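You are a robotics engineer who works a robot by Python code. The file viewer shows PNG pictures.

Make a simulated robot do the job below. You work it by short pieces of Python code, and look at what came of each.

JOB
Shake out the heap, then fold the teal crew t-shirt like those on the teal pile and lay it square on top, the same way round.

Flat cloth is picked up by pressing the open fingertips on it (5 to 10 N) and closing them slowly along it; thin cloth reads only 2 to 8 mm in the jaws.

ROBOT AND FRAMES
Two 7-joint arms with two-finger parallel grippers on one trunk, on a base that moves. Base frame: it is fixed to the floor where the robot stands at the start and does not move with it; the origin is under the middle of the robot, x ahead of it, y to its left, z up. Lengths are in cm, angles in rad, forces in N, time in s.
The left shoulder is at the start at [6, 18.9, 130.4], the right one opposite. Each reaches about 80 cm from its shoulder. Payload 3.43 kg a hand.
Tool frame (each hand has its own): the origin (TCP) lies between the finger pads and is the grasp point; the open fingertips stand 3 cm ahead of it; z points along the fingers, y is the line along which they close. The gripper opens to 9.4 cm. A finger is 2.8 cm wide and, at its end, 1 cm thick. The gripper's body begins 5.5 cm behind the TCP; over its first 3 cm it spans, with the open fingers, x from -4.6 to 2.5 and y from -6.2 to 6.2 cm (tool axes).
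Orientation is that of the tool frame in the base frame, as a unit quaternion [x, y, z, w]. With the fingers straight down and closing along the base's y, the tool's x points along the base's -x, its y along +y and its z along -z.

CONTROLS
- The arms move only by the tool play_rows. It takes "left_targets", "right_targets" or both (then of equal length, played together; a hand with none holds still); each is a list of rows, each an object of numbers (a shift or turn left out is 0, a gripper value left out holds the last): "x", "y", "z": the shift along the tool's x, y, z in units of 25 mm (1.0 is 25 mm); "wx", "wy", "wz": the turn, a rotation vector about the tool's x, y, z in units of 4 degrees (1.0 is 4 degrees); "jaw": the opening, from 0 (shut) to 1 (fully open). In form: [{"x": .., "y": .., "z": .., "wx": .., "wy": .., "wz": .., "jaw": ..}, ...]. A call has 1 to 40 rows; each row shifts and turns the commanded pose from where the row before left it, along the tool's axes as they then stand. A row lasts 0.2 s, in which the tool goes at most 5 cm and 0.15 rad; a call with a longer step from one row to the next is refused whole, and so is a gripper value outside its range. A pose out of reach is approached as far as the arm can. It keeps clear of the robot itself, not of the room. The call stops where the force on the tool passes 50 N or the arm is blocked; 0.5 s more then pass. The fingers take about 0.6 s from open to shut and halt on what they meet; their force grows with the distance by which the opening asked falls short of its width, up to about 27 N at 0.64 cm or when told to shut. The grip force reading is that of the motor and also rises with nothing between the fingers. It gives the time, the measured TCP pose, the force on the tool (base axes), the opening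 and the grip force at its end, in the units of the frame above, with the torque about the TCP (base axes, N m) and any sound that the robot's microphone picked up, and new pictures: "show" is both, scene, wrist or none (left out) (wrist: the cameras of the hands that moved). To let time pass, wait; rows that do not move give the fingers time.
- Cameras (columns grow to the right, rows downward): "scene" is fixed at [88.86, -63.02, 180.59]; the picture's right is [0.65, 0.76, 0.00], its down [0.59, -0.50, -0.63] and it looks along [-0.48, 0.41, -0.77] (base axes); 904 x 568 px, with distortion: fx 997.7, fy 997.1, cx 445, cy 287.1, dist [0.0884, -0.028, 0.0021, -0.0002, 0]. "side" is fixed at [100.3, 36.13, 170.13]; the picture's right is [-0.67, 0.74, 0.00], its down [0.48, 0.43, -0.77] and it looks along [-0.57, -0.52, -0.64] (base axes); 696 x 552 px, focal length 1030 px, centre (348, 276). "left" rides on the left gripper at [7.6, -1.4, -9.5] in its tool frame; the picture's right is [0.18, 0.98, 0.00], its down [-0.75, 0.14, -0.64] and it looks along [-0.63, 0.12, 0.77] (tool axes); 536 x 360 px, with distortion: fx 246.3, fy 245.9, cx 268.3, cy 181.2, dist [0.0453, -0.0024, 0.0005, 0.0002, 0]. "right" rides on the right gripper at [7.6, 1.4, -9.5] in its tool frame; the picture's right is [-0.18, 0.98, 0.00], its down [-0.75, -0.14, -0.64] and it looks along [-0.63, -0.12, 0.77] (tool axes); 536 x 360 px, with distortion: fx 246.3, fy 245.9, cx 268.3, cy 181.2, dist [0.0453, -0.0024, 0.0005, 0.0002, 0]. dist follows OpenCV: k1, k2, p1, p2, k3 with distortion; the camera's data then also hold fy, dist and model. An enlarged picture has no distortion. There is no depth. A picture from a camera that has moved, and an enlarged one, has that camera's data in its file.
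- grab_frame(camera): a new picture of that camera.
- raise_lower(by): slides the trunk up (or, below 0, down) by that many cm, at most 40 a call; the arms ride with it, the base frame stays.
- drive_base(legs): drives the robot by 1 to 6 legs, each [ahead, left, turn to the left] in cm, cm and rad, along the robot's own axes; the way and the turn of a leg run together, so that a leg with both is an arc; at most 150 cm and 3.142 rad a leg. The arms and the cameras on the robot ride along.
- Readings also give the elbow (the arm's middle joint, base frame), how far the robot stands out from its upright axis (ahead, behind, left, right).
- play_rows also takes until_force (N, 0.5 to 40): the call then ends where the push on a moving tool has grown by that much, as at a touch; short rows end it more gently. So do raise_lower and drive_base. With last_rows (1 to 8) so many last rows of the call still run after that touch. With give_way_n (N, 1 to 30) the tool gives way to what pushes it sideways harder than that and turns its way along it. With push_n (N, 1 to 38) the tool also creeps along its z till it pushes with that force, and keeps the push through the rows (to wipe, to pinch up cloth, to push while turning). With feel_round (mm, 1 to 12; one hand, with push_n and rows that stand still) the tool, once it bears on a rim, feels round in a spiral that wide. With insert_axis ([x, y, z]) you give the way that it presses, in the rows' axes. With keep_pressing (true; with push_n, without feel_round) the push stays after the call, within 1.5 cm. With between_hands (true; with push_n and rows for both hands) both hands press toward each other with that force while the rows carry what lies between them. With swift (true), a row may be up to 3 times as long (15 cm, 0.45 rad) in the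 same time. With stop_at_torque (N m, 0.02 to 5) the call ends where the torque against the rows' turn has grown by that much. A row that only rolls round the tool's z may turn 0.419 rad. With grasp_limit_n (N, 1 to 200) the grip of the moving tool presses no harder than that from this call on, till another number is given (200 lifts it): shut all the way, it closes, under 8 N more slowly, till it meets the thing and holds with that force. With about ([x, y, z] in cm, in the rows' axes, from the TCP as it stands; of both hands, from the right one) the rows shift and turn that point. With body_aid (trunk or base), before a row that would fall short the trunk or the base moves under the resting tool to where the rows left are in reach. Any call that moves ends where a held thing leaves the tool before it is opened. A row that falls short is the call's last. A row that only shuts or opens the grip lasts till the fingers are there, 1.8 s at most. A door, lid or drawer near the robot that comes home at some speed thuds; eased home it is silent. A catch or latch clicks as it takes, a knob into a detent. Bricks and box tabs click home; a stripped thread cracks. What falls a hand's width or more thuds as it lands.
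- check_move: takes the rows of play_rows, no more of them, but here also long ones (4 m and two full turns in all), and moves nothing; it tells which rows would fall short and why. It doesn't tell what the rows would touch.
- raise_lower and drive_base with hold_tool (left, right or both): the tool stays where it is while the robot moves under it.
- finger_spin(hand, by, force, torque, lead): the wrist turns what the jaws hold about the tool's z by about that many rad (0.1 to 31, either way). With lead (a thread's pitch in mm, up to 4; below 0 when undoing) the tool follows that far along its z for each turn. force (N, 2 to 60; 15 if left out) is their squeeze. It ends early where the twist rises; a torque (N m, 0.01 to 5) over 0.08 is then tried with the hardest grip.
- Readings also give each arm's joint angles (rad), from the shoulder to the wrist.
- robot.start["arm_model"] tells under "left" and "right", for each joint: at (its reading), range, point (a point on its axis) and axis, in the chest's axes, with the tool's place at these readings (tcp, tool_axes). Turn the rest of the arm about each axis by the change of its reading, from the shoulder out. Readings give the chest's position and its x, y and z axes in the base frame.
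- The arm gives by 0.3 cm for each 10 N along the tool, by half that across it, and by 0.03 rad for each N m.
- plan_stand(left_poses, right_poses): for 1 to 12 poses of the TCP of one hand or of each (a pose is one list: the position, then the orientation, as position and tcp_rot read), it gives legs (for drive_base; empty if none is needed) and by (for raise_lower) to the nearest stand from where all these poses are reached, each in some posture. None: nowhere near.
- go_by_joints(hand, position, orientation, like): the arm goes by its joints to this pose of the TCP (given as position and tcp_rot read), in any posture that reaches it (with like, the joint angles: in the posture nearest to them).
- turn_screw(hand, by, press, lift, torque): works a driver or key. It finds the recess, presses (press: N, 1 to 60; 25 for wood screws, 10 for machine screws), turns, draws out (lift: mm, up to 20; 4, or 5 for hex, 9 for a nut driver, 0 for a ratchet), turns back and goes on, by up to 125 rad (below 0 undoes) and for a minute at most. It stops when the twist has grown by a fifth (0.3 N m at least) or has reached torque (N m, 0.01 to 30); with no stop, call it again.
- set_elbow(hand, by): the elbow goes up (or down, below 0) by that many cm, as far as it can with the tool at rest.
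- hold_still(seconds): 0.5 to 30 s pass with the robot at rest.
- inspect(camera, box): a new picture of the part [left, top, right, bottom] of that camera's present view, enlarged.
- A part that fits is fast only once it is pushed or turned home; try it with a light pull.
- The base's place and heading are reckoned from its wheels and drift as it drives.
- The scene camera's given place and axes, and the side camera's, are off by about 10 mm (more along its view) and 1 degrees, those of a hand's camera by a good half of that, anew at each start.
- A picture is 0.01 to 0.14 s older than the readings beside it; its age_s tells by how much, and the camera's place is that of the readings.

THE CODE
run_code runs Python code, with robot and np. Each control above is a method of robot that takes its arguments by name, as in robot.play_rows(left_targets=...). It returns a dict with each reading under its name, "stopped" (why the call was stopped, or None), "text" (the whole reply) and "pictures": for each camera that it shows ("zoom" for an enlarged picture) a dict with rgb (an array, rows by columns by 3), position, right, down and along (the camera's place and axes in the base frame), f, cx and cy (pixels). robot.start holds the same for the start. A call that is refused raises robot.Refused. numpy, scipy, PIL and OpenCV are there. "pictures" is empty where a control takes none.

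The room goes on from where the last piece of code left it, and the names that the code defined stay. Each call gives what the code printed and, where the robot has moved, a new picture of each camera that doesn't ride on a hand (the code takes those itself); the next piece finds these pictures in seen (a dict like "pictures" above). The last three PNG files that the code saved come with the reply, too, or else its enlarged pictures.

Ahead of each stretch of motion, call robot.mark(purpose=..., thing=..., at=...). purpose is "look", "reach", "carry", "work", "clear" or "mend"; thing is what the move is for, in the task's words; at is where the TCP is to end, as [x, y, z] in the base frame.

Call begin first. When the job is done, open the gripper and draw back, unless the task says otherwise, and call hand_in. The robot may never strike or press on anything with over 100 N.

Request:
begin()

```text
The code runs in /workdir/runs/start0.
time: 0.0
left_position: [35.36, -0.53, 116.56]
left_tcp_rot: [0.002, 1.0, -0.003, 0.003]
left_force: [0.0, 0.0, 0.0]
left_wrist_torque: [0.0, 0.0, 0.0]
left_gripper_width: 9.4
left_grasp_force: 0.1
left_joint angles: [-0.583, 0.281, 0.309, 1.922, 0.005, 0.623, 0.574]
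left_elbow: [19.41, 9.99, 156.9]
right_position: [30.49, -28.15, 115.15]
right_tcp_rot: [-0.003, 1.0, 0.001, 0.003]
right_force: [0.0, 0.0, 0.0]
right_wrist_torque: [0.0, 0.0, 0.0]
right_gripper_width: 9.4
right_grasp_force: 0.2
right_joint angles: [0.363, 0.115, 0.326, 2.279, 0.007, 0.415, -0.375]
right_elbow: [17.0, -23.09, 159.01]
trunk travel left (down, up): [-87.6, 11.4]
robot x, y, heading: [0.34, -0.35, 0.001]
stands out: [40.0, 23.0, 28.0, 35.0]
chest position: [0.13, -0.11, 130.37]
chest axes: [[1.0, 0.0, -0.001], [0.0, 1.0, 0.0008], [0.001, -0.0008, 1.0]]
at 0 s; pictures: scene, side
```

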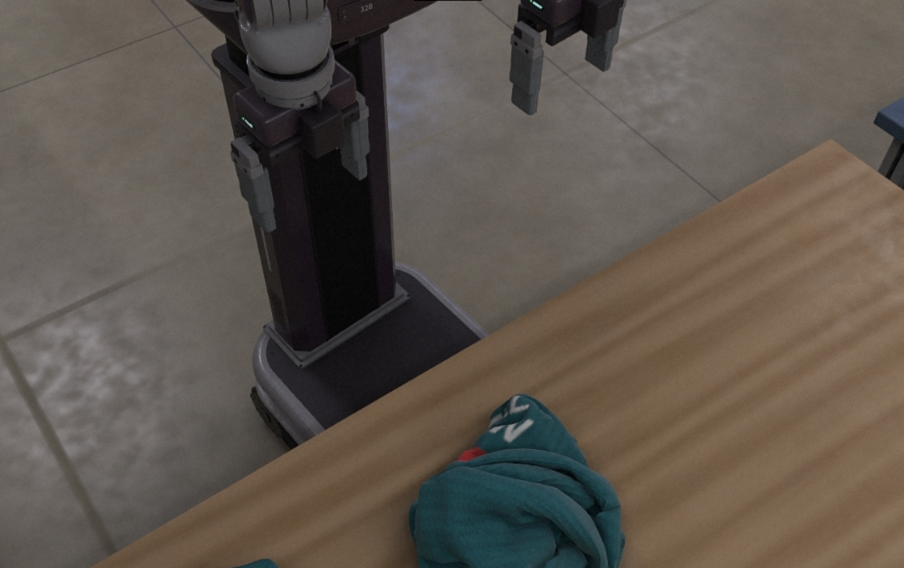

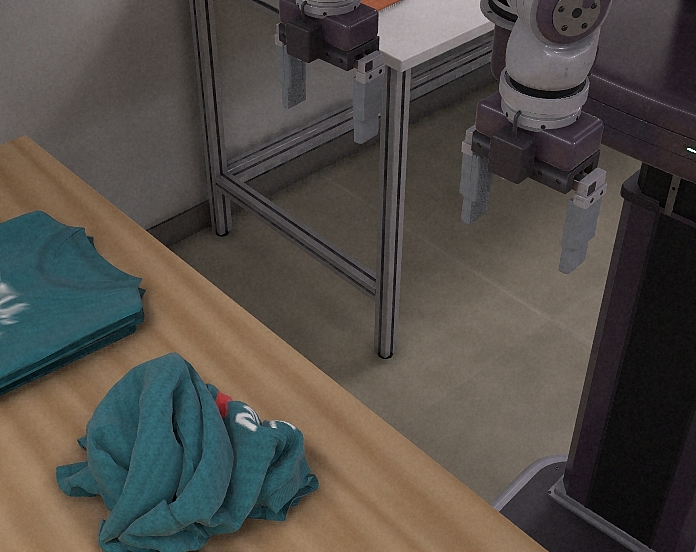

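```python
import numpy as np, cv2
from PIL import Image
print(robot.start.keys())
print(robot.start['text'] if 'text' in robot.start else '')
print(robot.start['arm_model'])
for k,v in robot.start['pictures'].items():
    print(k,{a:b for a,b in v.items() if a!='rgb'})
L=robot.grab_frame(camera='left'); R=robot.grab_frame(camera='right')
for n,r in (('left',L),('right',R)):
    p=r['pictures'][n]; print({a:b for a,b in p.items() if a!='rgb'})
    Image.fromarray(p['rgb']).resize((1072,720),Image.LANCZOS).save(n+'.png')
```

```text
dict_keys(['stopped', 'text', 'time', 'left_position', 'left_tcp_rot', 'left_force', 'left_wrist_torque', 'left_gripper_width', 'left_grasp_force', 'left_joint angles', 'left_elbow', 'right_position', 'right_tcp_rot', 'right_force', 'right_wrist_torque', 'right_gripper_width', 'right_grasp_force', 'right_joint angles', 'right_elbow', 'trunk travel left (down, up)', 'robot x, y, heading', 'stands out', 'chest position', 'chest axes', 'pictures', 'arm_model'])
time: 0.0
left_position: [35.36, -0.53, 116.56]
left_tcp_rot: [0.002, 1.0, -0.003, 0.003]
left_force: [0.0, 0.0, 0.0]
left_wrist_torque: [0.0, 0.0, 0.0]
left_gripper_width: 9.4
left_grasp_force: 0.1
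left_joint angles: [-0.583, 0.281, 0.309, 1.922, 0.005, 0.623, 0.574]
left_elbow: [19.41, 9.99, 156.9]
right_position: [30.49, -28.15, 115.15]
right_tcp_rot: [-0.003, 1.0, 0.001, 0.003]
right_force: [0.0, 0.0, 0.0]
right_wrist_torque: [0.0, 0.0, 0.0]
right_gripper_width: 9.4
right_grasp_force: 0.2
right_joint angles: [0.363, 0.115, 0.326, 2.279, 0.007, 0.415, -0.375]
right_elbow: [17.0, -23.09, 159.01]
trunk travel left (down, up): [-87.6, 11.4]
robot x, y, heading: [0.34, -0.35, 0.001]
stands out: [40.0, 23.0, 28.0, 35.0]
chest position: [0.13, -0.11, 130.37]
chest axes: [[1.0, 0.0, -0.001], [0.0, 1.0, 0.0008], [0.001, -0.0008, 1.0]]
{'left': {'at': [-0.58242, 0.2803, 0.3084, 1.92126, 0.00593, 0.62291, 0.57369], 'range': [[-2.25147, 2.25147], [-0.31416, 2.70526], [-0.45379, 1.65806], [0.03491, 2.56563], [-2.86234, 2.86234], [-2.00713, 0.95993], [-3.00197, 3.00197]], 'point': [[5.88, 18.98, -9.97], [5.87, 18.99, 0.03], [9.52, 16.59, 15.29], [19.28, 10.16, 26.59], [25.89, 5.8, 21.66], [34.98, -0.18, 6.83], [35.02, -0.24, -0.17]], 'axis': [[-0.001, 0.0008, 1.0], [0.5501, 0.8351, -0.0001], [0.5501, 0.8351, -0.0001], [0.5501, 0.8351, -0.0001], [-0.494, 0.3255, 0.8063], [0.546, 0.8378, -0.0037], [-0.0064, 0.0085, 0.9999]], 'slides': [False, False, False, False, False, False, False], 'tcp': [35.11, -0.36, -13.67], 'tool_axes': [[-1.0, 0.0039, -0.0064], [0.0039, 1.0, -0.0085], [0.0064, -0.0085, -0.9999]]}, 'right': {'at': [0.36216, 0.11554, 0.3269, 2.27957, 0.00733, 0.41469, -0.37437], 'range': [[-2.25147, 2.25147], [-0.31416, 2.70526], [-0.45379, 1.65806], [0.03491, 2.56563], [-2.86234, 2.86234], [-2.00713, 0.95993], [-3.00197, 3.00197]], 'point': [[5.88, -18.79, -9.94], [5.87, -18.78, 0.06], [7.57, -19.41, 15.83], [16.84, -22.92, 28.71], [23.11, -25.3, 22.22], [30.13, -27.97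, 5.43], [30.17, -27.96, -1.57]], 'axis': [[0.001, -0.0008, -1.0], [0.3543, 0.9351, -0.0004], [0.3543, 0.9351, -0.0004], [0.3543, 0.9351, -0.0004], [0.3818, -0.145, -0.9128], [0.3605, 0.9327, 0.0026], [0.0066, 0.0002, -1.0]], 'slides': [False, False, False, False, False, False, False], 'tcp': [30.26, -27.96, -15.07], 'tool_axes': [[-1.0, -0.0055, -0.0066], [-0.0055, 1.0, 0.0002], [0.0066, 0.0002, -1.0]]}}
scene {'position': array([ 88.86, -63.02, 180.59]), 'right': array([0.6481, 0.7616, 0.    ]), 'down': array([ 0.5897, -0.5018, -0.6328]), 'along': array([-0.4819,  0.4101, -0.7744]), 'f': 997.7, 'cx': 445.0, 'cy': 287.1, 'fy': 997.1, 'dist': array([ 0.0884, -0.028 ,  0.0021, -0.0002,  0.    ]), 'model': 'radial', 'age_s': 0.103}
right {'position': array([ 22.94, -26.82, 124.6 ]), 'right': array([0.1782, 0.984 , 0.0021]), 'down': array([ 0.752 , -0.1376,  0.6447]), 'along': array([ 0.6347, -0.1132, -0.7645]), 'f': 246.3, 'cx': 268.3, 'cy': 181.2, 'fy': 245.9, 'dist': array([ 0.0453, -0.0024,  0.0005,  0.0002,  0.    ]), 'model': 'radial', 'age_s': 0.037}
left {'position': array([ 27.68,  -1.89, 126.03]), 'right': array([-0.1807,  0.9835, -0.0077]), 'down': array([0.7518, 0.1432, 0.6437]), 'along': array([ 0.6342,  0.1105, -0.7653]), 'f': 246.3, 'cx': 268.3, 'cy': 181.2, 'fy': 245.9, 'dist': array([ 0.0453, -0.0024,  0.0005,  0.0002,  0.    ]), 'model': 'radial', 'age_s': 0.047}
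side {'position': array([100.3 ,  36.13, 170.13]), 'right': array([-0.6719,  0.7407,  0.    ]), 'down': array([ 0.4754,  0.4313, -0.7668]), 'along': array([-0.568 , -0.5152, -0.6419]), 'f': 1030.0, 'cx': 348.0, 'cy': 276.0, 'age_s': 0.06}
{'position': array([ 27.68,  -1.89, 126.03]), 'right': array([-0.1807,  0.9835, -0.0077]), 'down': array([0.7518, 0.1432, 0.6437]), 'along': array([ 0.6342,  0.1105, -0.7653]), 'f': 246.3, 'cx': 268.3, 'cy': 181.2, 'fy': 245.9, 'dist': array([ 0.0453, -0.0024,  0.0005,  0.0002,  0.    ]), 'model': 'radial', 'age_s': 0.047}
{'position': array([ 22.94, -26.82, 124.6 ]), 'right': array([0.1782, 0.984 , 0.0021]), 'down': array([ 0.752 , -0.1376,  0.6447]), 'along': array([ 0.6347, -0.1132, -0.7645]), 'f': 246.3, 'cx': 268.3, 'cy': 181.2, 'fy': 245.9, 'dist': array([ 0.0453, -0.0024,  0.0005,  0.0002,  0.    ]), 'model': 'radial', 'age_s': 0.037}
at 0 s; pictures: left.png, right.png
```

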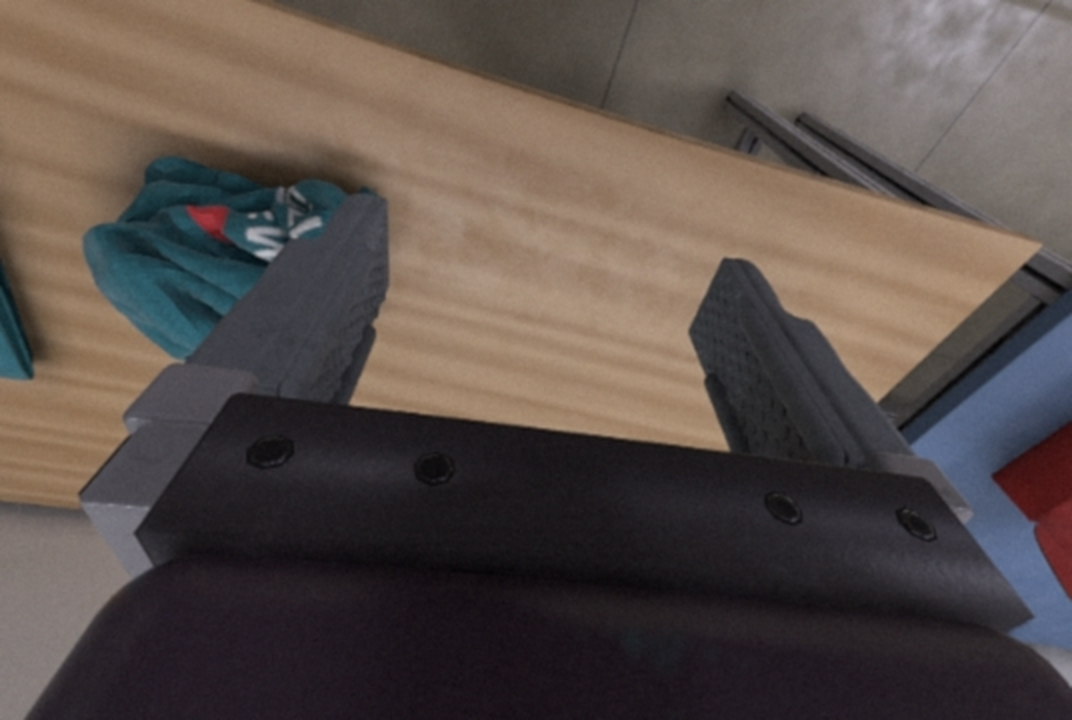

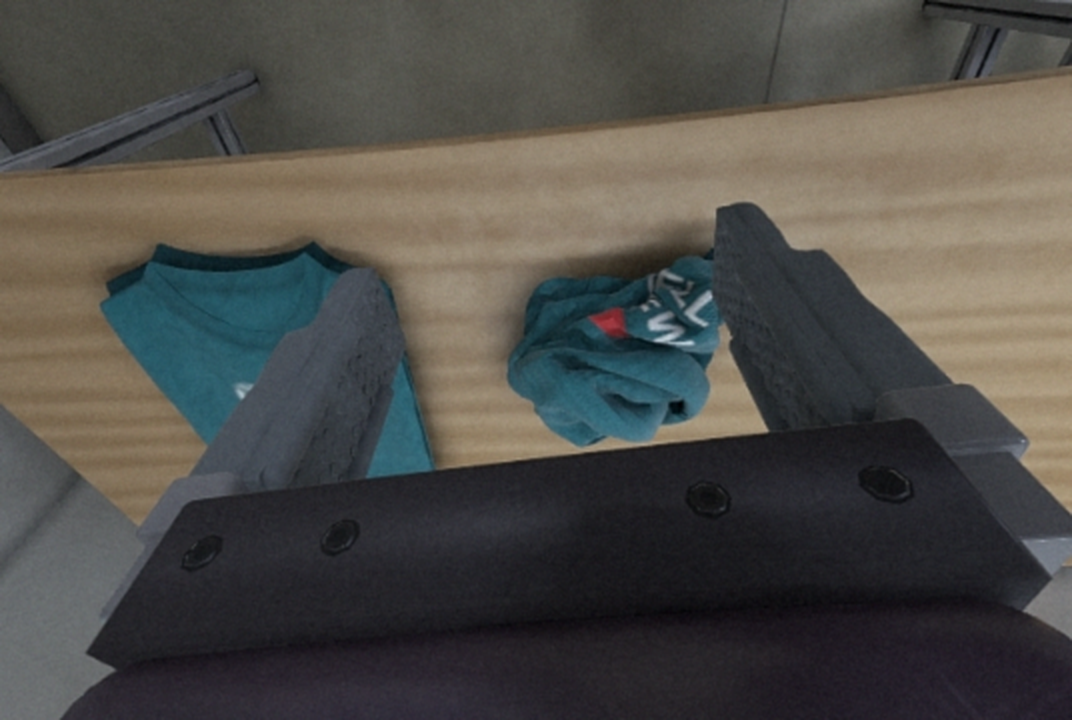

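```python
from scipy.spatial.transform import Rotation as Rot
def ray(p,u,v):
    K=np.array([[p['f'],0,p['cx']],[0,p.get('fy',p['f']),p['cy']],[0,0,1.]])
    d=p.get('dist',None)
    xy=cv2.undistortPoints(np.array([[[u,v]]],float),K,np.zeros(5) if d is None else np.array(d,float))[0,0]
    r=xy[0]*np.array(p['right'])+xy[1]*np.array(p['down'])+np.array(p['along'])
    return np.array(p['position'],float), r/np.linalg.norm(r)
def onz(p,u,v,z):
    o,r=ray(p,u,v); return o+r*(z-o[2])/r[2]
def proj(p,P):
    P=np.asarray(P,float); D=P-np.array(p['position'])
    z=D@np.array(p['along']); x=D@np.array(p['right'])/z; y=D@np.array(p['down'])/z
    d=p.get('dist',None)
    if d is not None:
        r2=x*x+y*y; k=1+d[0]*r2+d[1]*r2*r2+d[4]*r2**3
        bad=r2>3.5
        x,y=x*k+2*d[2]*x*y+d[3]*(r2+2*x*x), y*k+d[2]*(r2+2*y*y)+2*d[3]*x*y
        x=np.where(bad,-99,x)
    x=np.where(z<=0,-99,x)
    return np.stack([p['f']*x+p['cx'],p.get('fy',p['f'])*y+p['cy']],-1)
def tri(*obs):
    A=np.zeros((3,3));b=np.zeros(3);rs=[]
    for p,u,v in obs:
        o,r=ray(p,u,v);M=np.eye(3)-np.outer(r,r);A+=M;b+=M@o;rs.append((o,M))
    X=np.linalg.solve(A,b);return X,[round(float(np.linalg.norm(M@(X-o))),2) for o,M in rs]
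def ortho(p,z,xr=(20,110),yr=(-90,70),s=6,grid=True):
    # up = +x, left=+y
    xs=np.arange(xr[1],xr[0],-1/s); ys=np.arange(yr[1],yr[0],-1/s)
    X,Y=np.meshgrid(xs,ys,indexing='ij'); uv=proj(p,np.stack([X,Y,np.full_like(X,z)],-1)).astype(np.float32)
    im=cv2.remap(p['rgb'],uv[...,0],uv[...,1],cv2.INTER_CUBIC)
    if grid:
        ov=im.copy()
        for x in range(int(np.ceil(xr[0]/10))*10,int(xr[1])+1,10):
            r=int((xr[1]-x)*s);cv2.line(ov,(0,r),(im.shape[1],r),(255,255,0),1)
        for y in range(int(np.ceil(yr[0]/10))*10,int(yr[1])+1,10):
            c=int((yr[1]-y)*s);cv2.line(ov,(c,0),(c,im.shape[0]),(255,255,0),1)
        im=cv2.addWeighted(im,.75,ov,.25,0)
        for x in range(int(np.ceil(xr[0]/10))*10,int(xr[1])+1,10):
            r=int((xr[1]-x)*s);cv2.putText(im,str(x),(2,r-2),0,.4,(255,255,0),1)
        for y in range(int(np.ceil(yr[0]/10))*10,int(yr[1])+1,10):
            c=int((yr[1]-y)*s);cv2.putText(im,str(y),(c+2,12),0,.4,(255,255,0),1)
    return im
def save(im,n): Image.fromarray(im).save(n+'.png')
S0=robot.start['pictures']; sc=S0['scene']; sd=S0['side']; pl=S0['left']; pr=S0['right']
print('red',tri((sc,472,455),(sd,222,402),(pl,104,110),(pr,304,161)))
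print('corner',tri((sc,832,140),(pl,521,122)))
for z in (70,74,78,82):
    print(z,[onz(sc,*a,z).round(1) for a in ((832,140),(490,335),(95,567))],[onz(sd,*a,z).round(1) for a in((25,136),(545,551))],[onz(pl,*a,z).round(1) for a in((521,122),(130,0))],[onz(pr,*a,z).round(1) for a in((0,87),(535,35))])
z1=robot.inspect(camera='side',box=[0,190,260,420])['pictures']['zoom']; save(z1['rgb'],'a')
z2=robot.inspect(camera='side',box=[40,330,340,552])['pictures']['zoom']; save(z2['rgb'],'b')
z3=robot.inspect(camera='scene',box=[380,370,660,568])['pictures']['zoom']; save(z3['rgb'],'c')
```

```text
red (array([ 50.67791139, -25.91625258,  86.65805512]), [0.78, 1.3, 0.43, 0.98])
corner (array([41.8543355 , 50.6383941 , 80.10247636]), [0.34, 0.34])
70 [array([37. , 62.6, 70. ]), array([30.5, -5.3, 70. ]), array([ 25.6, -61.9,  70. ])] [array([  21.7, -114. ,   70. ]), array([32.9,  5.6, 70. ])] [array([44.9, 61.6, 70. ]), array([ 36.7, -26. ,  70. ])] [array([ 32.5, -85.9,  70. ]), array([42. , 20.3, 70. ])]
74 [array([38.9, 58.1, 74. ]), array([32.7, -7.3, 74. ]), array([ 27.9, -62. ,  74. ])] [array([  24.9, -108. ,   74. ]), array([35.6,  6.8, 74. ])] [array([43.6, 57. , 74. ]), array([ 36. , -24.3,  74. ])] [array([ 31.8, -81.5,  74. ]), array([40.6, 16.9, 74. ])]
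78 [array([40.8, 53.5, 78. ]), array([34.8, -9.4, 78. ]), array([ 30.2, -62. ,  78. ])] [array([  28., -102.,   78.]), array([38.3,  8. , 78. ])] [array([42.4, 52.5, 78. ]), array([ 35.4, -22.6,  78. ])] [array([ 31.1, -77.2,  78. ]), array([39.2, 13.4, 78. ])]
82 [array([42.6, 49. , 82. ]), array([ 36.9, -11.5,  82. ]), array([ 32.4, -62.1,  82. ])] [array([ 31.1, -96. ,  82. ]), array([41. ,  9.2, 82. ])] [array([41.2, 48. , 82. ]), array([ 34.8, -20.9,  82. ])] [array([ 30.4, -72.9,  82. ]), array([37.8, 10. , 82. ])]
at 0 s; pictures: a.png, b.png, c.png
```

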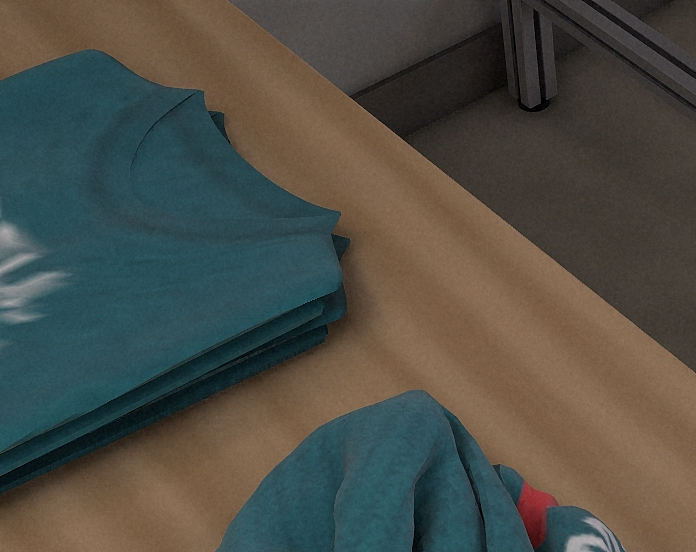

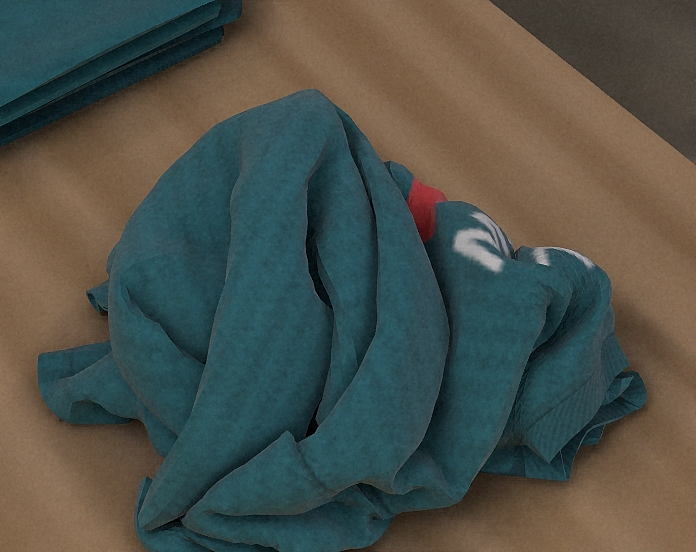

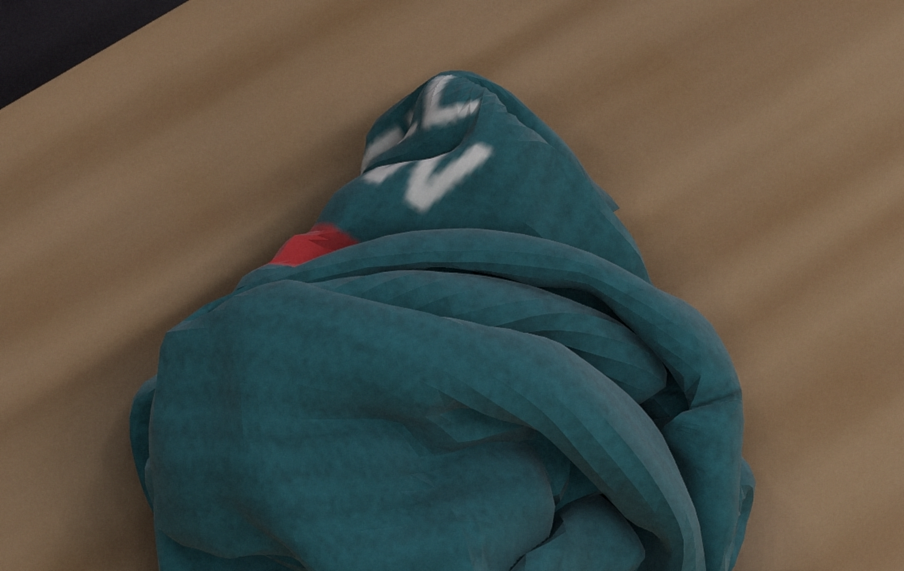

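```python
ZT=80
save(np.vstack([ortho(sc,ZT,(20,110),(-110,70),5),ortho(sd,ZT,(20,110),(-110,70),5)]),'a')
save(np.vstack([ortho(pl,ZT,(20,130),(-110,70),5),ortho(pr,ZT,(20,130),(-110,70),5)]),'b')
z1=robot.inspect(camera='right',box=[30,100,240,260])['pictures']['zoom']; save(z1['rgb'],'c')
```

```text
at 0 s; pictures: a.png, b.png, c.png
```

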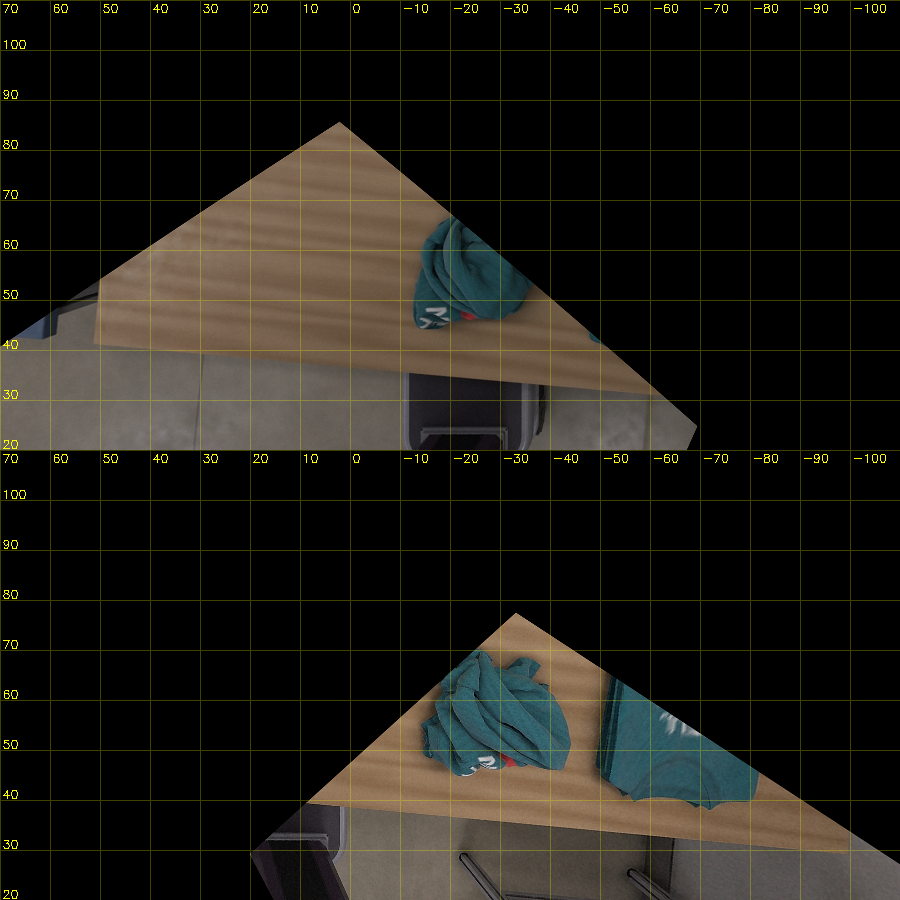

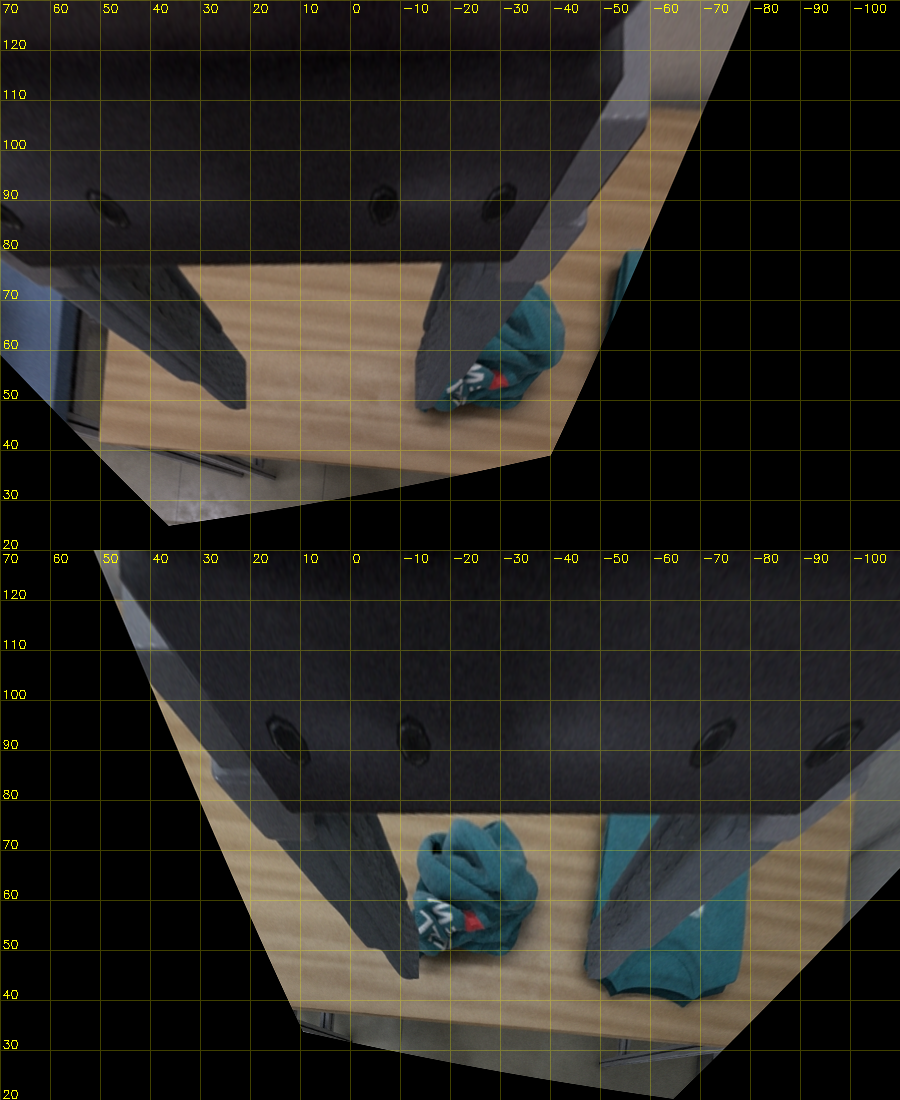

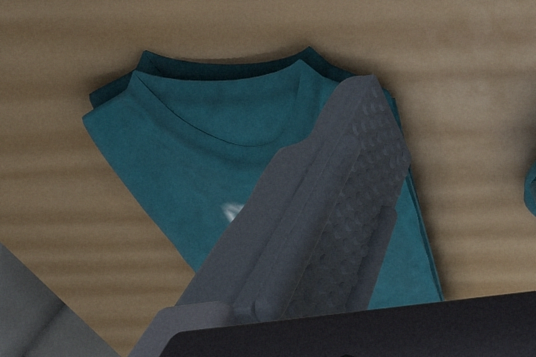

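```python
import time,datetime
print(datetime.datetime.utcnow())
def enh(im,g=1.0):
    a=im.astype(np.float32); lo,hi=np.percentile(a,0.5),np.percentile(a,99.5)
    return (np.clip((a-lo)/(hi-lo),0,1)**g*255).astype(np.uint8)
def zoom(cam,box,n=None,g=0.8):
    z=robot.inspect(camera=cam,box=list(box))['pictures']['zoom']
    if n: save(enh(z['rgb'],g),n)
    return z
za=zoom('side',[200,410,336,535],'a')
zb=zoom('side',[45,420,220,552],'b')
zc=zoom('right',[245,115,375,230],'c')
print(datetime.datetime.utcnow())
```

```text
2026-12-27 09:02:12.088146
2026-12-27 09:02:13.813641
at 0 s; pictures: a.png, b.png, c.png
```

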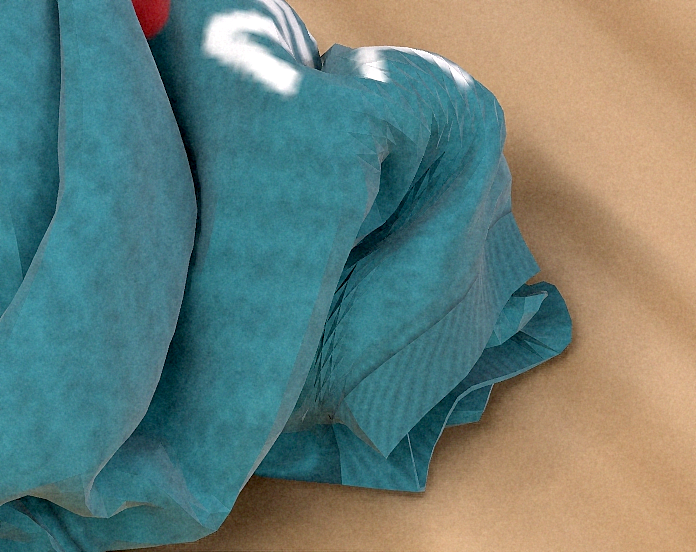

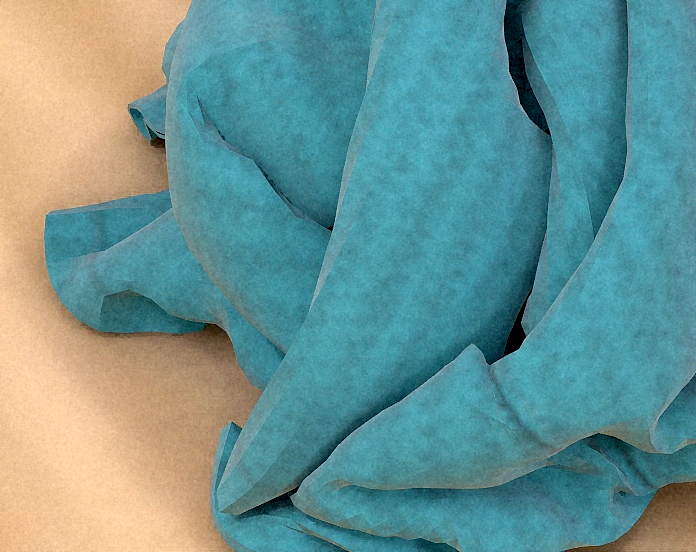

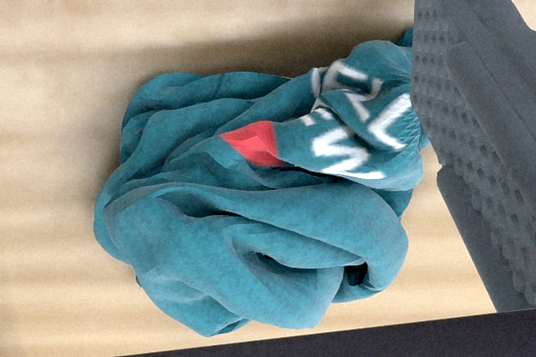

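```python
ST=dict(robot.start)
def pose(h,st=None):
    st=st or ST
    return np.array(st[h+'_position'],float),Rot.from_quat(st[h+'_tcp_rot'])
def tipbox(h,s,st=None):
    st=st or ST
    p,R=pose(h,st); w=st[h+'_gripper_width']/2
    return np.array([p+R.apply([a,s*b,3]) for a,b in ((-1.4,w),(1.4,w),(1.4,w+1),(-1.4,w+1))])
tiles=[];ZZ={}
for cam,p in (('scene',sc),('side',sd)):
    row=[]
    for h in('left','right'):
        for s in(1,-1):
            c=proj(p,tipbox(h,s)).mean(0)
            z=robot.inspect(camera=cam,box=[int(c[0]-45),int(c[1]-40),int(c[0]+45),int(c[1]+30)])['pictures']['zoom']
            ZZ[cam,h,s]=z
            im=enh(z['rgb'],.8).copy(); uv=proj(z,tipbox(h,s))
            cv2.polylines(im,[uv.round().astype(np.int32)],True,(255,0,0),1)
            print(cam,h,s,im.shape,z['f'],uv.mean(0).round(1))
            row.append(im)
    save(np.vstack([np.hstack(row[:2]),np.hstack(row[2:])]),cam)
```

```text
scene left 1 (571, 904, 3) 8171.1 [458.3 327.2]
scene left -1 (571, 904, 3) 8161.6 [455.9 328.9]
scene right 1 (571, 904, 3) 8142.9 [452.9 327.5]
scene right -1 (571, 904, 3) 8142.9 [451.7 328.5]
side left 1 (552, 696, 3) 7965.7 [353.3 316.4]
side left -1 (552, 696, 3) 7965.7 [348.6 317.6]
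side right 1 (552, 696, 3) 7965.7 [350.  318.7]
side right -1 (552, 696, 3) 7965.7 [348.  317.7]
at 0 s; pictures: scene.png, side.png
```

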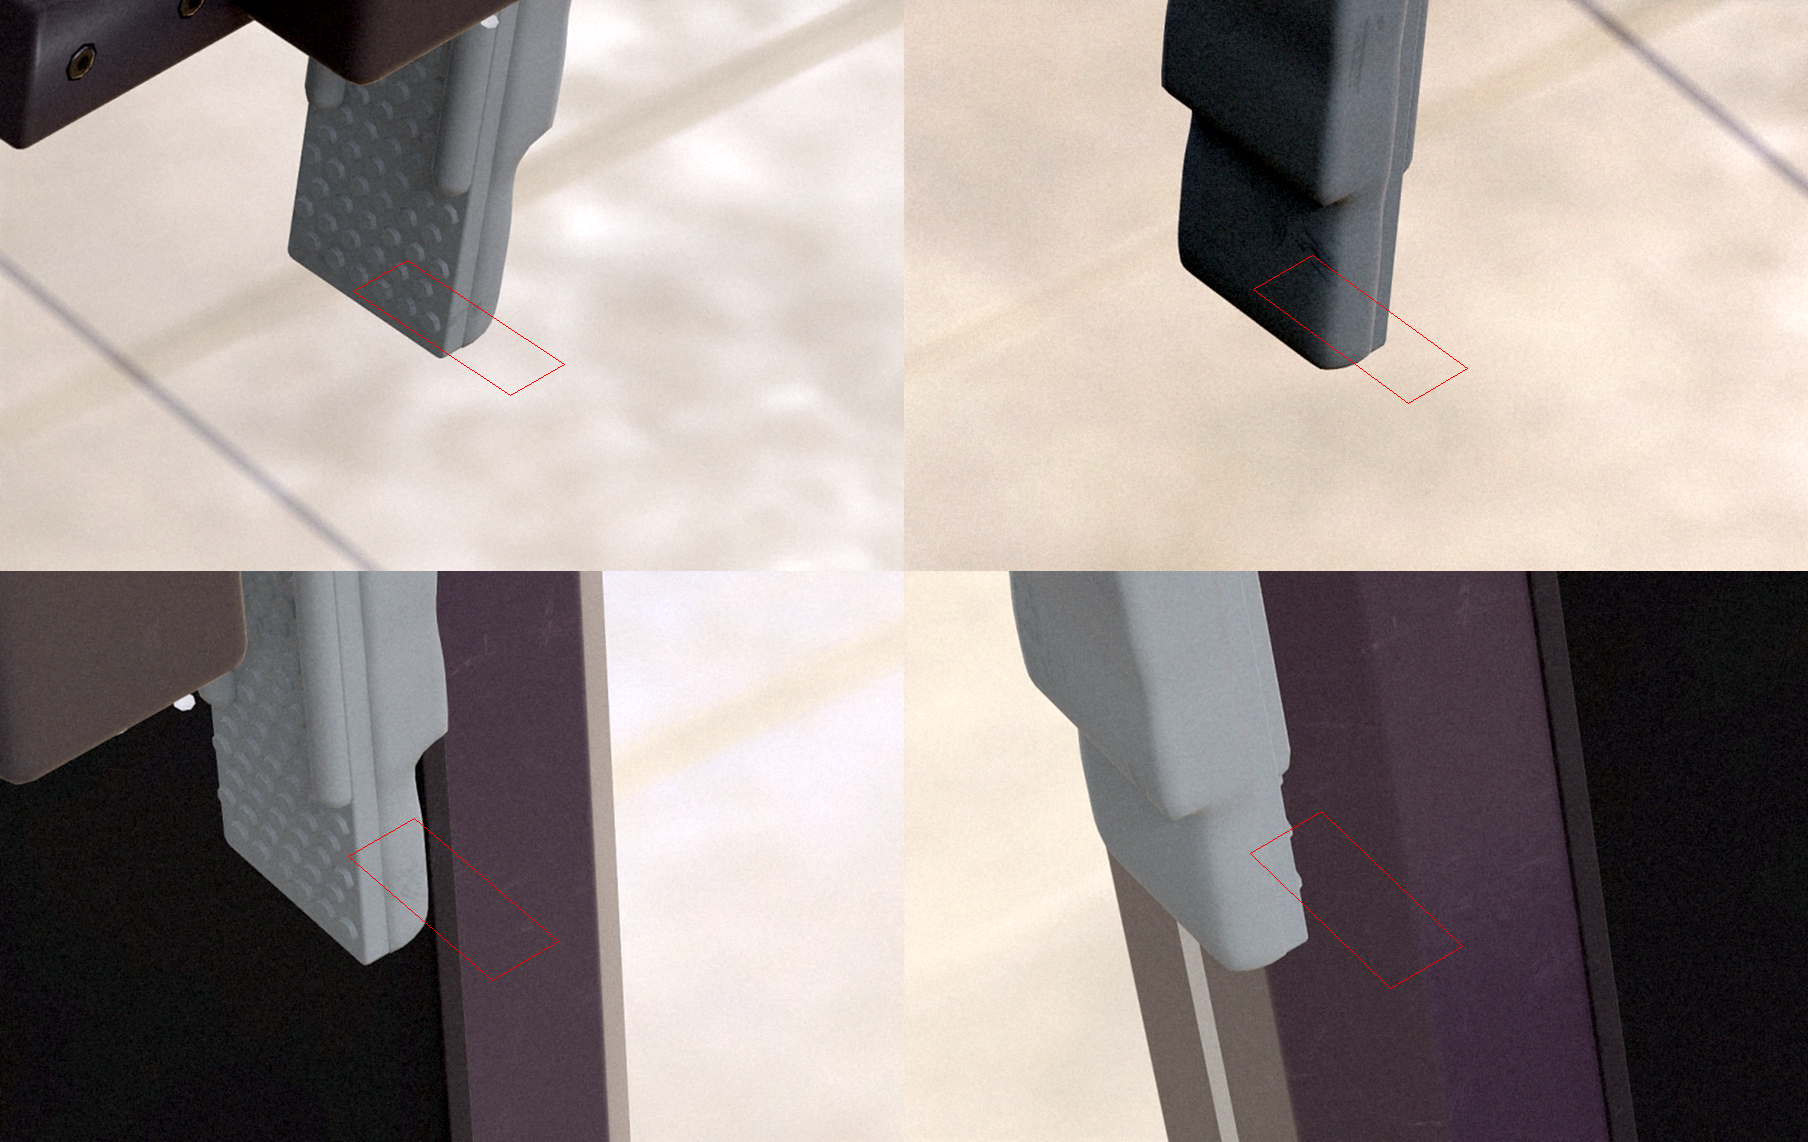

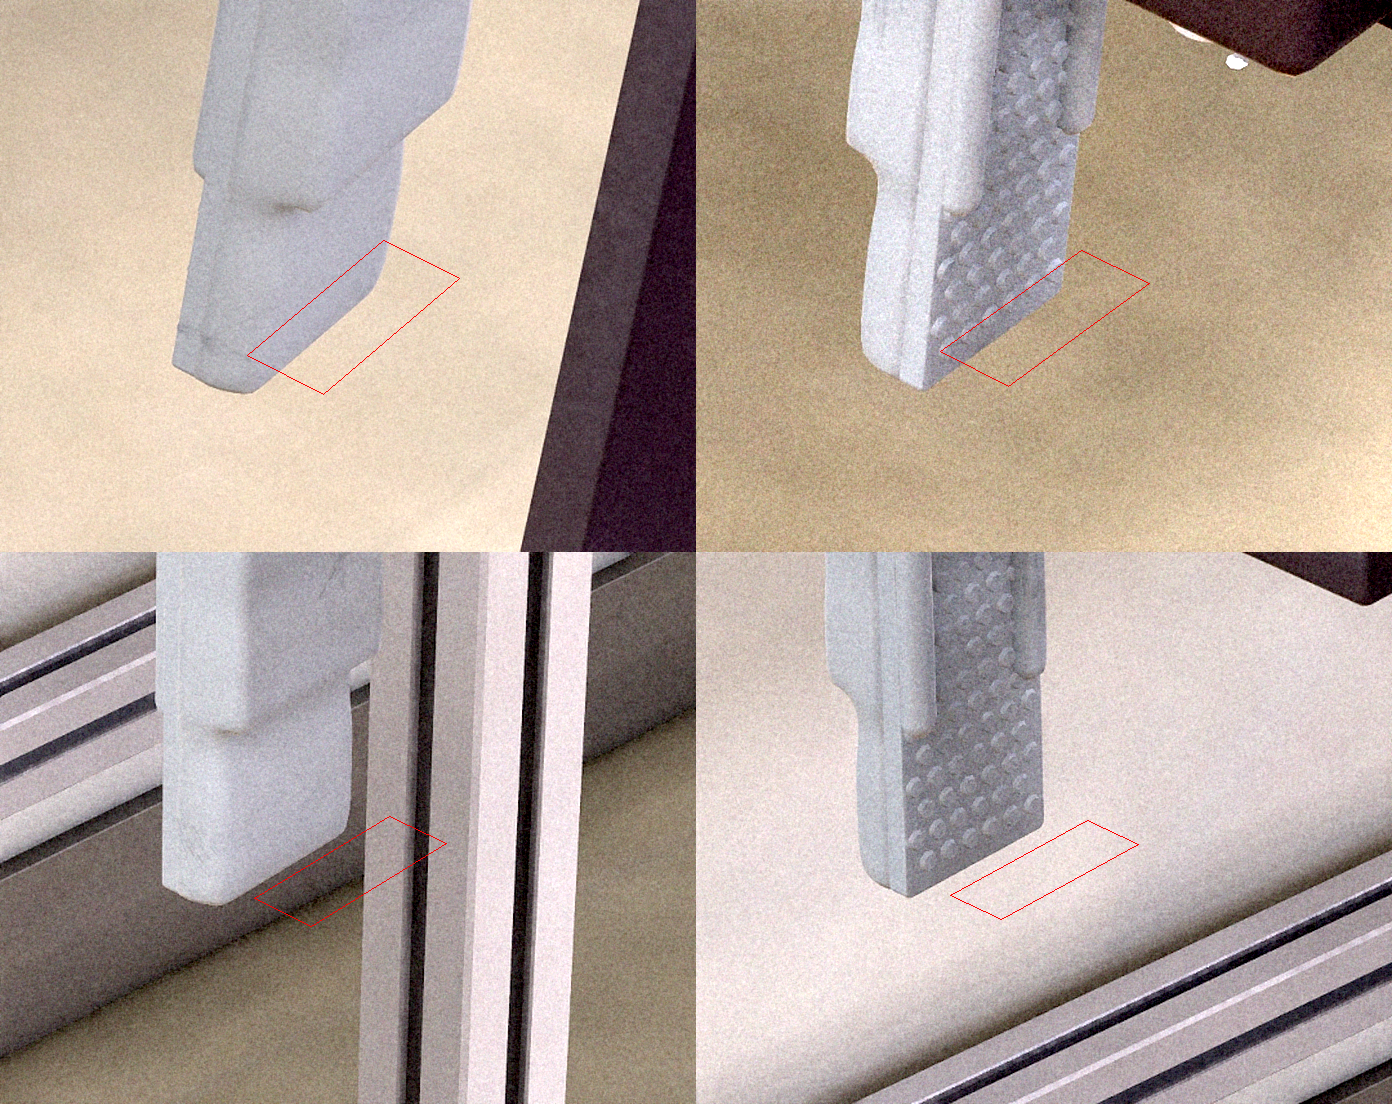

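```python
from scipy.optimize import least_squares
from scipy.ndimage import map_coordinates, gaussian_filter
def edgepts(p,a,b,n=25,w=8):
    im=p['rgb'].astype(float); f=gaussian_filter((im[...,0]-im[...,2]),0.8)
    out=[]
    uv=proj(p,np.linspace(a,b,n)); uv2=proj(p,np.linspace(a,b,n)+0.01*(np.array(b)-a))
    for q,q2 in zip(uv,uv2):
        if not(3<q[0]<im.shape[1]-4 and 3<q[1]<im.shape[0]-4): continue
        t=(q2-q)/np.linalg.norm(q2-q); nn=np.array([-t[1],t[0]]); s=np.arange(-w,w,.25)
        pr_=np.mean([map_coordinates(f,[q[1]+s*nn[1]+k*t[1],q[0]+s*nn[0]+k*t[0]],order=1,mode='nearest') for k in range(-3,4)],0)
        g=np.abs(np.gradient(gaussian_filter(pr_,2))); i=g.argmax(); out.append(q+s[i]*nn)
    return np.array(out)
E={}
E['scene','near']=edgepts(sc,onz(sc,825,144,80),onz(sc,105,561,80))
E['scene','left']=edgepts(sc,onz(sc,838,144,80),onz(sc,898,185,80),6,5)
E['side','near']=edgepts(sd,onz(sd,32,141,80),onz(sd,538,546,80))
E['side','right']=edgepts(sd,onz(sd,20,138,80),onz(sd,4,143,80),3,4)
E['left','near']=edgepts(pl,onz(pl,515,120,80),onz(pl,150,6,80),25,5)
E['left','left']=edgepts(pl,onz(pl,515,128,80),onz(pl,450,197,80),10,5)
E['left','far']=edgepts(pl,onz(pl,4,250,80),onz(pl,35,254,80),5,5)
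E['right','near']=edgepts(pr,onz(pr,5,87,80),onz(pr,530,36,80),25,5)
E['right','right']=edgepts(pr,onz(pr,5,207,80),onz(pr,62,258,80),8,5)
ims={k:S0[k]['rgb'].copy() for k in S0}
for (c,e),P in E.items():
    for q in P: cv2.circle(ims[c],tuple(np.round(q).astype(int)),1,(255,0,0),-1)
save(ims['scene'],'a'); save(ims['side'],'b'); save(cv2.resize(np.vstack([ims['left'],ims['right']]),None,fx=1.7,fy=1.7),'c')
```

```text
at 0 s; pictures: a.png, b.png, c.png
```

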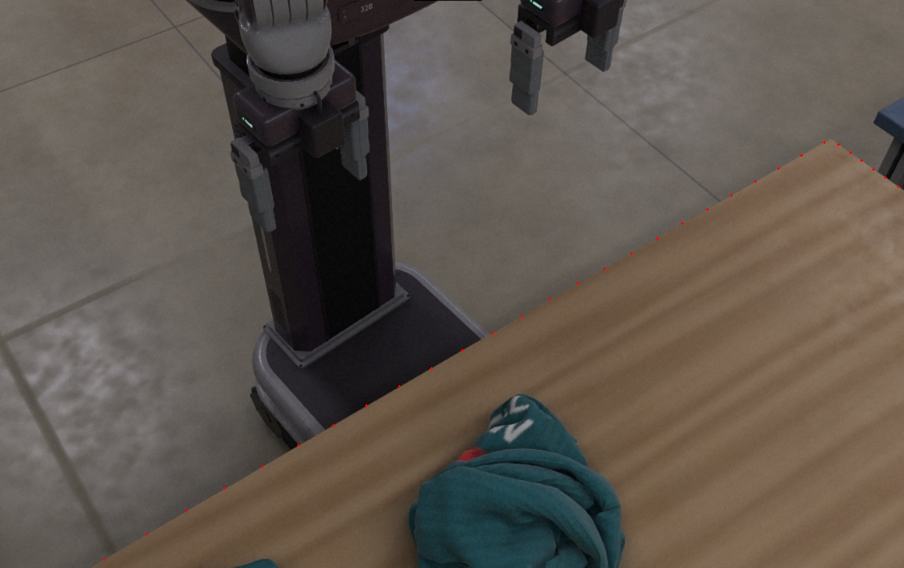

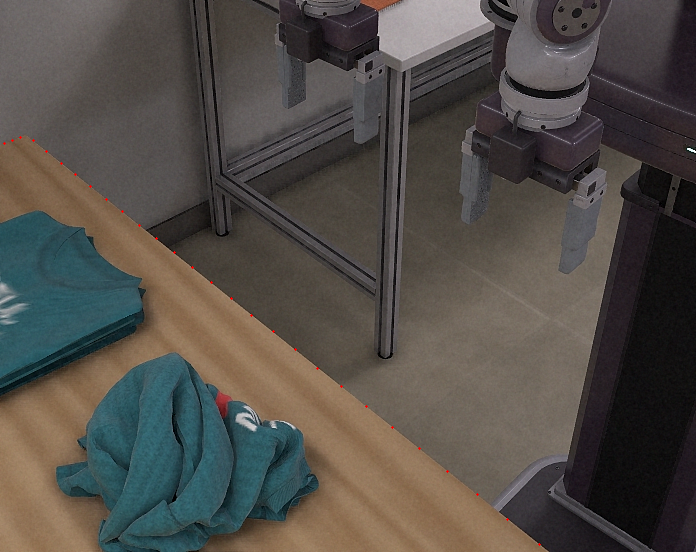

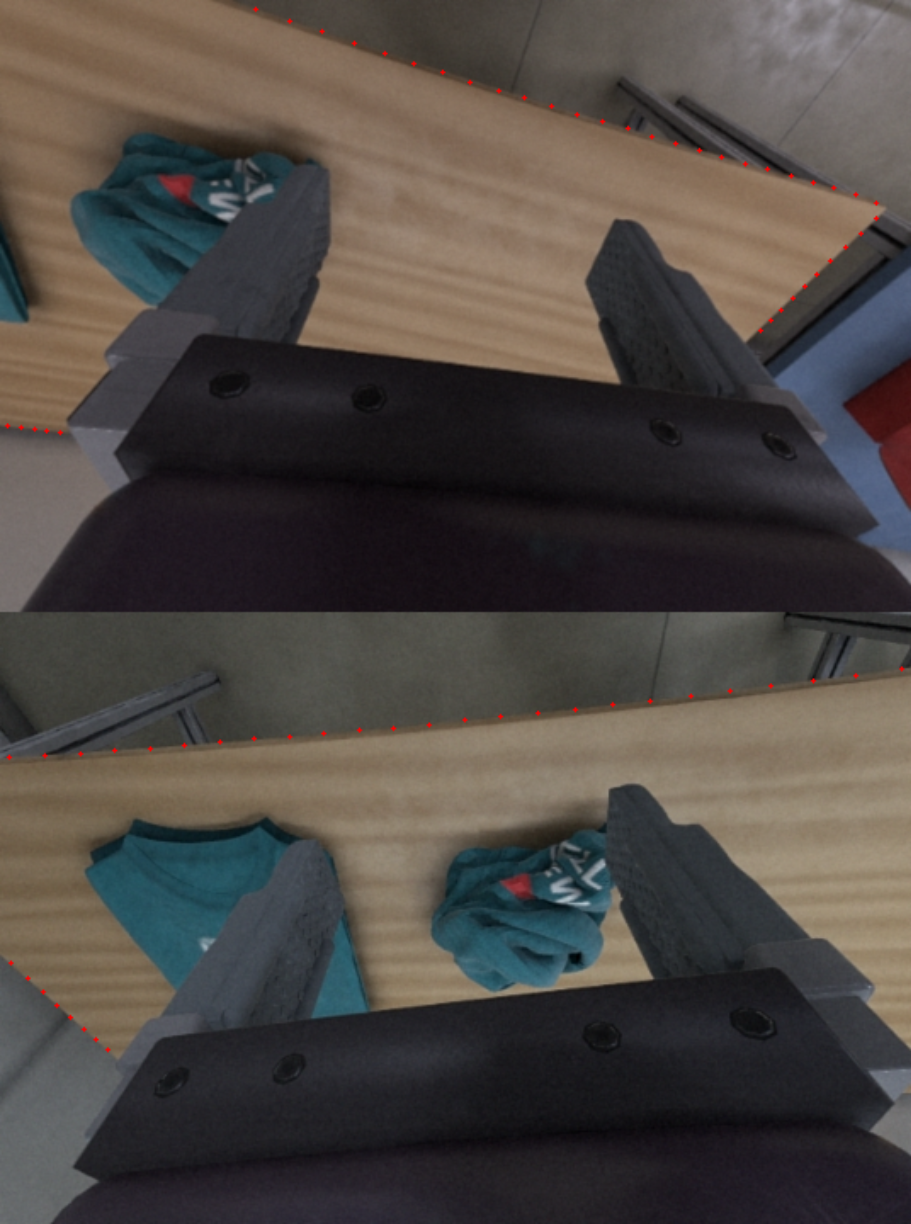

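```python
def edgepts(p,a,b,n=25,w=8,ch=(1,0,-1)):
    im=p['rgb'].astype(float); f=gaussian_filter(im@np.array(ch,float),0.6)
    out=[]
    uv=proj(p,np.linspace(a,b,n)); uv2=proj(p,np.linspace(a,b,n)+0.01*(np.array(b)-a))
    for q,q2 in zip(uv,uv2):
        if not(3<q[0]<im.shape[1]-4 and 3<q[1]<im.shape[0]-4): continue
        t=(q2-q)/np.linalg.norm(q2-q); nn=np.array([-t[1],t[0]]); s=np.arange(-w,w,.25)
        pr_=np.mean([map_coordinates(f,[q[1]+s*nn[1]+k*t[1],q[0]+s*nn[0]+k*t[0]],order=1,mode='nearest') for k in range(-3,4)],0)
        g=np.abs(np.gradient(gaussian_filter(pr_,2))); i=g.argmax(); out.append(q+s[i]*nn)
    return np.array(out)
E['left','near']=edgepts(pl,onz(pl,515,120,80),onz(pl,150,7,80),25,4,(1,1,0))
E['right','near']=edgepts(pr,onz(pr,5,87,80),onz(pr,530,37,80),25,4,(1,1,0))
zs=zoom('side',[0,190,260,420]); zr=zoom('right',[30,100,240,260])
CAL={c:np.zeros(6) for c in S0}   # rotation, shift: base axes for fixed cameras, tool axes for hand cameras
def corr(p,cam,cal=None,Rt=None):
    c=(cal or CAL)[cam]; q=dict(p)
    if cam in('left','right'):
        dR=Rot.from_rotvec(Rt.apply(c[:3])); dt=Rt.apply(c[3:])
    else: dR=Rot.from_rotvec(c[:3]); dt=c[3:]
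    for k in('right','down','along'): q[k]=dR.apply(np.array(p[k],float))
    q['position']=np.array(p['position'],float)+dt
    return q
R0={h:pose(h,robot.start)[1] for h in('left','right')}
tipobs=[('scene','left',1,441,358),('scene','left',-1,481,345),('scene','right',1,366,393),('scene','right',-1,403,369),
('side','left',1,172,365),('side','left',-1,226,390),('side','right',1,163,332),('side','right',-1,212,345)]
ties=[[('side',zs,203,91),('right',zr,134,70)],[('side',zs,341,212),('right',zr,301,60)],[('scene',sc,300,366),('side',sd,548,490)]]
EXTRA=[]
def res(x,ret=False):
    cal={c:x[6*i:6*i+6] for i,c in enumerate(('scene','side','left','right'))}
    zt,yaw,u0,v0,v1,u1=x[24:30]; U=np.array([np.cos(yaw),np.sin(yaw),0]);V=np.array([-np.sin(yaw),np.cos(yaw),0])
    ho={'left':x[30:33],'right':x[33:36]}
    C=lambda p,c: corr(p,c,cal,R0.get(c))
    r=[]
    for c in cal:
        s=1 if c in('scene','side') else .6
        r+=list(cal[c][:3]/(0.011*s))+list(cal[c][3:]/(0.7*s))
    r+=list(x[30:36]/0.2)
    for c,h,s,u,v in tipobs:
        o,d=ray(C(ZZ[c,h,s],c),u,v); D=tipbox(h,s,robot.start)[0]+ho[h]-o; r+=list((D-d*(D@d))/0.07)
    for (c,e),P in E.items():
        q=C(S0[c],c)
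        for u,v in P:
            X=onz(q,u,v,zt); 
            r.append({'near':X@U-u0,'far':(X@U-u1)*.3,'left':X@V-v1,'right':X@V-v0}[e]/0.35)
    for t in ties:
        X,e=tri(*[(C(p,c),u,v) for c,p,u,v in t]); o,d=ray(C(t[0][1],t[0][0]),*t[0][2:]); D=X-o; r+=list((D-d*(D@d))/0.15)
    for f in EXTRA: r+=list(f(x,cal))
    return np.array(r)
x0=np.r_[np.zeros(24),80,-.083,37,-97,53,112,np.zeros(6)]
sol=least_squares(res,x0,loss='soft_l1',x_scale=np.r_[np.tile([.01]*3+[1]*3,4),1,.01,1,1,1,1,np.ones(6)])
x=sol.x; np.set_printoptions(suppress=True,precision=3,linewidth=150)
print(x[:24].reshape(4,6),x[24:],sol.cost, np.sqrt(np.diag(np.linalg.inv(sol.jac.T@sol.jac)))[24:30])
for i,c in enumerate(('scene','side','left','right')): CAL[c]=x[6*i:6*i+6].copy()
for t in ties: print(tri(*[(corr(p,c,None,R0.get(c)),u,v) for c,p,u,v in t]))
```

```text
[[-0.004 -0.005  0.001 -0.206  2.024 -0.862]
 [ 0.009  0.005 -0.004 -0.779 -0.361 -0.435]
 [-0.004 -0.001  0.005 -0.24   0.113 -0.173]
 [ 0.004  0.002 -0.003  0.139 -0.145 -0.073]] [ 80.104  -0.091  37.354 -93.618  54.697 113.475   0.075   0.077   0.022  -0.03   -0.105   0.   ] 15.606658801428956 [0.54  0.004 0.3   1.061 0.836 1.638]
(array([ 39.108, -66.489,  82.737]), [0.01, 0.01])
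(array([ 40.705, -52.067,  82.812]), [0.05, 0.05])
(array([ -9.377, -13.299,  25.443]), [0.04, 0.04])
at 0 s; pictures: 019_zoom.png, 020_zoom.png
```

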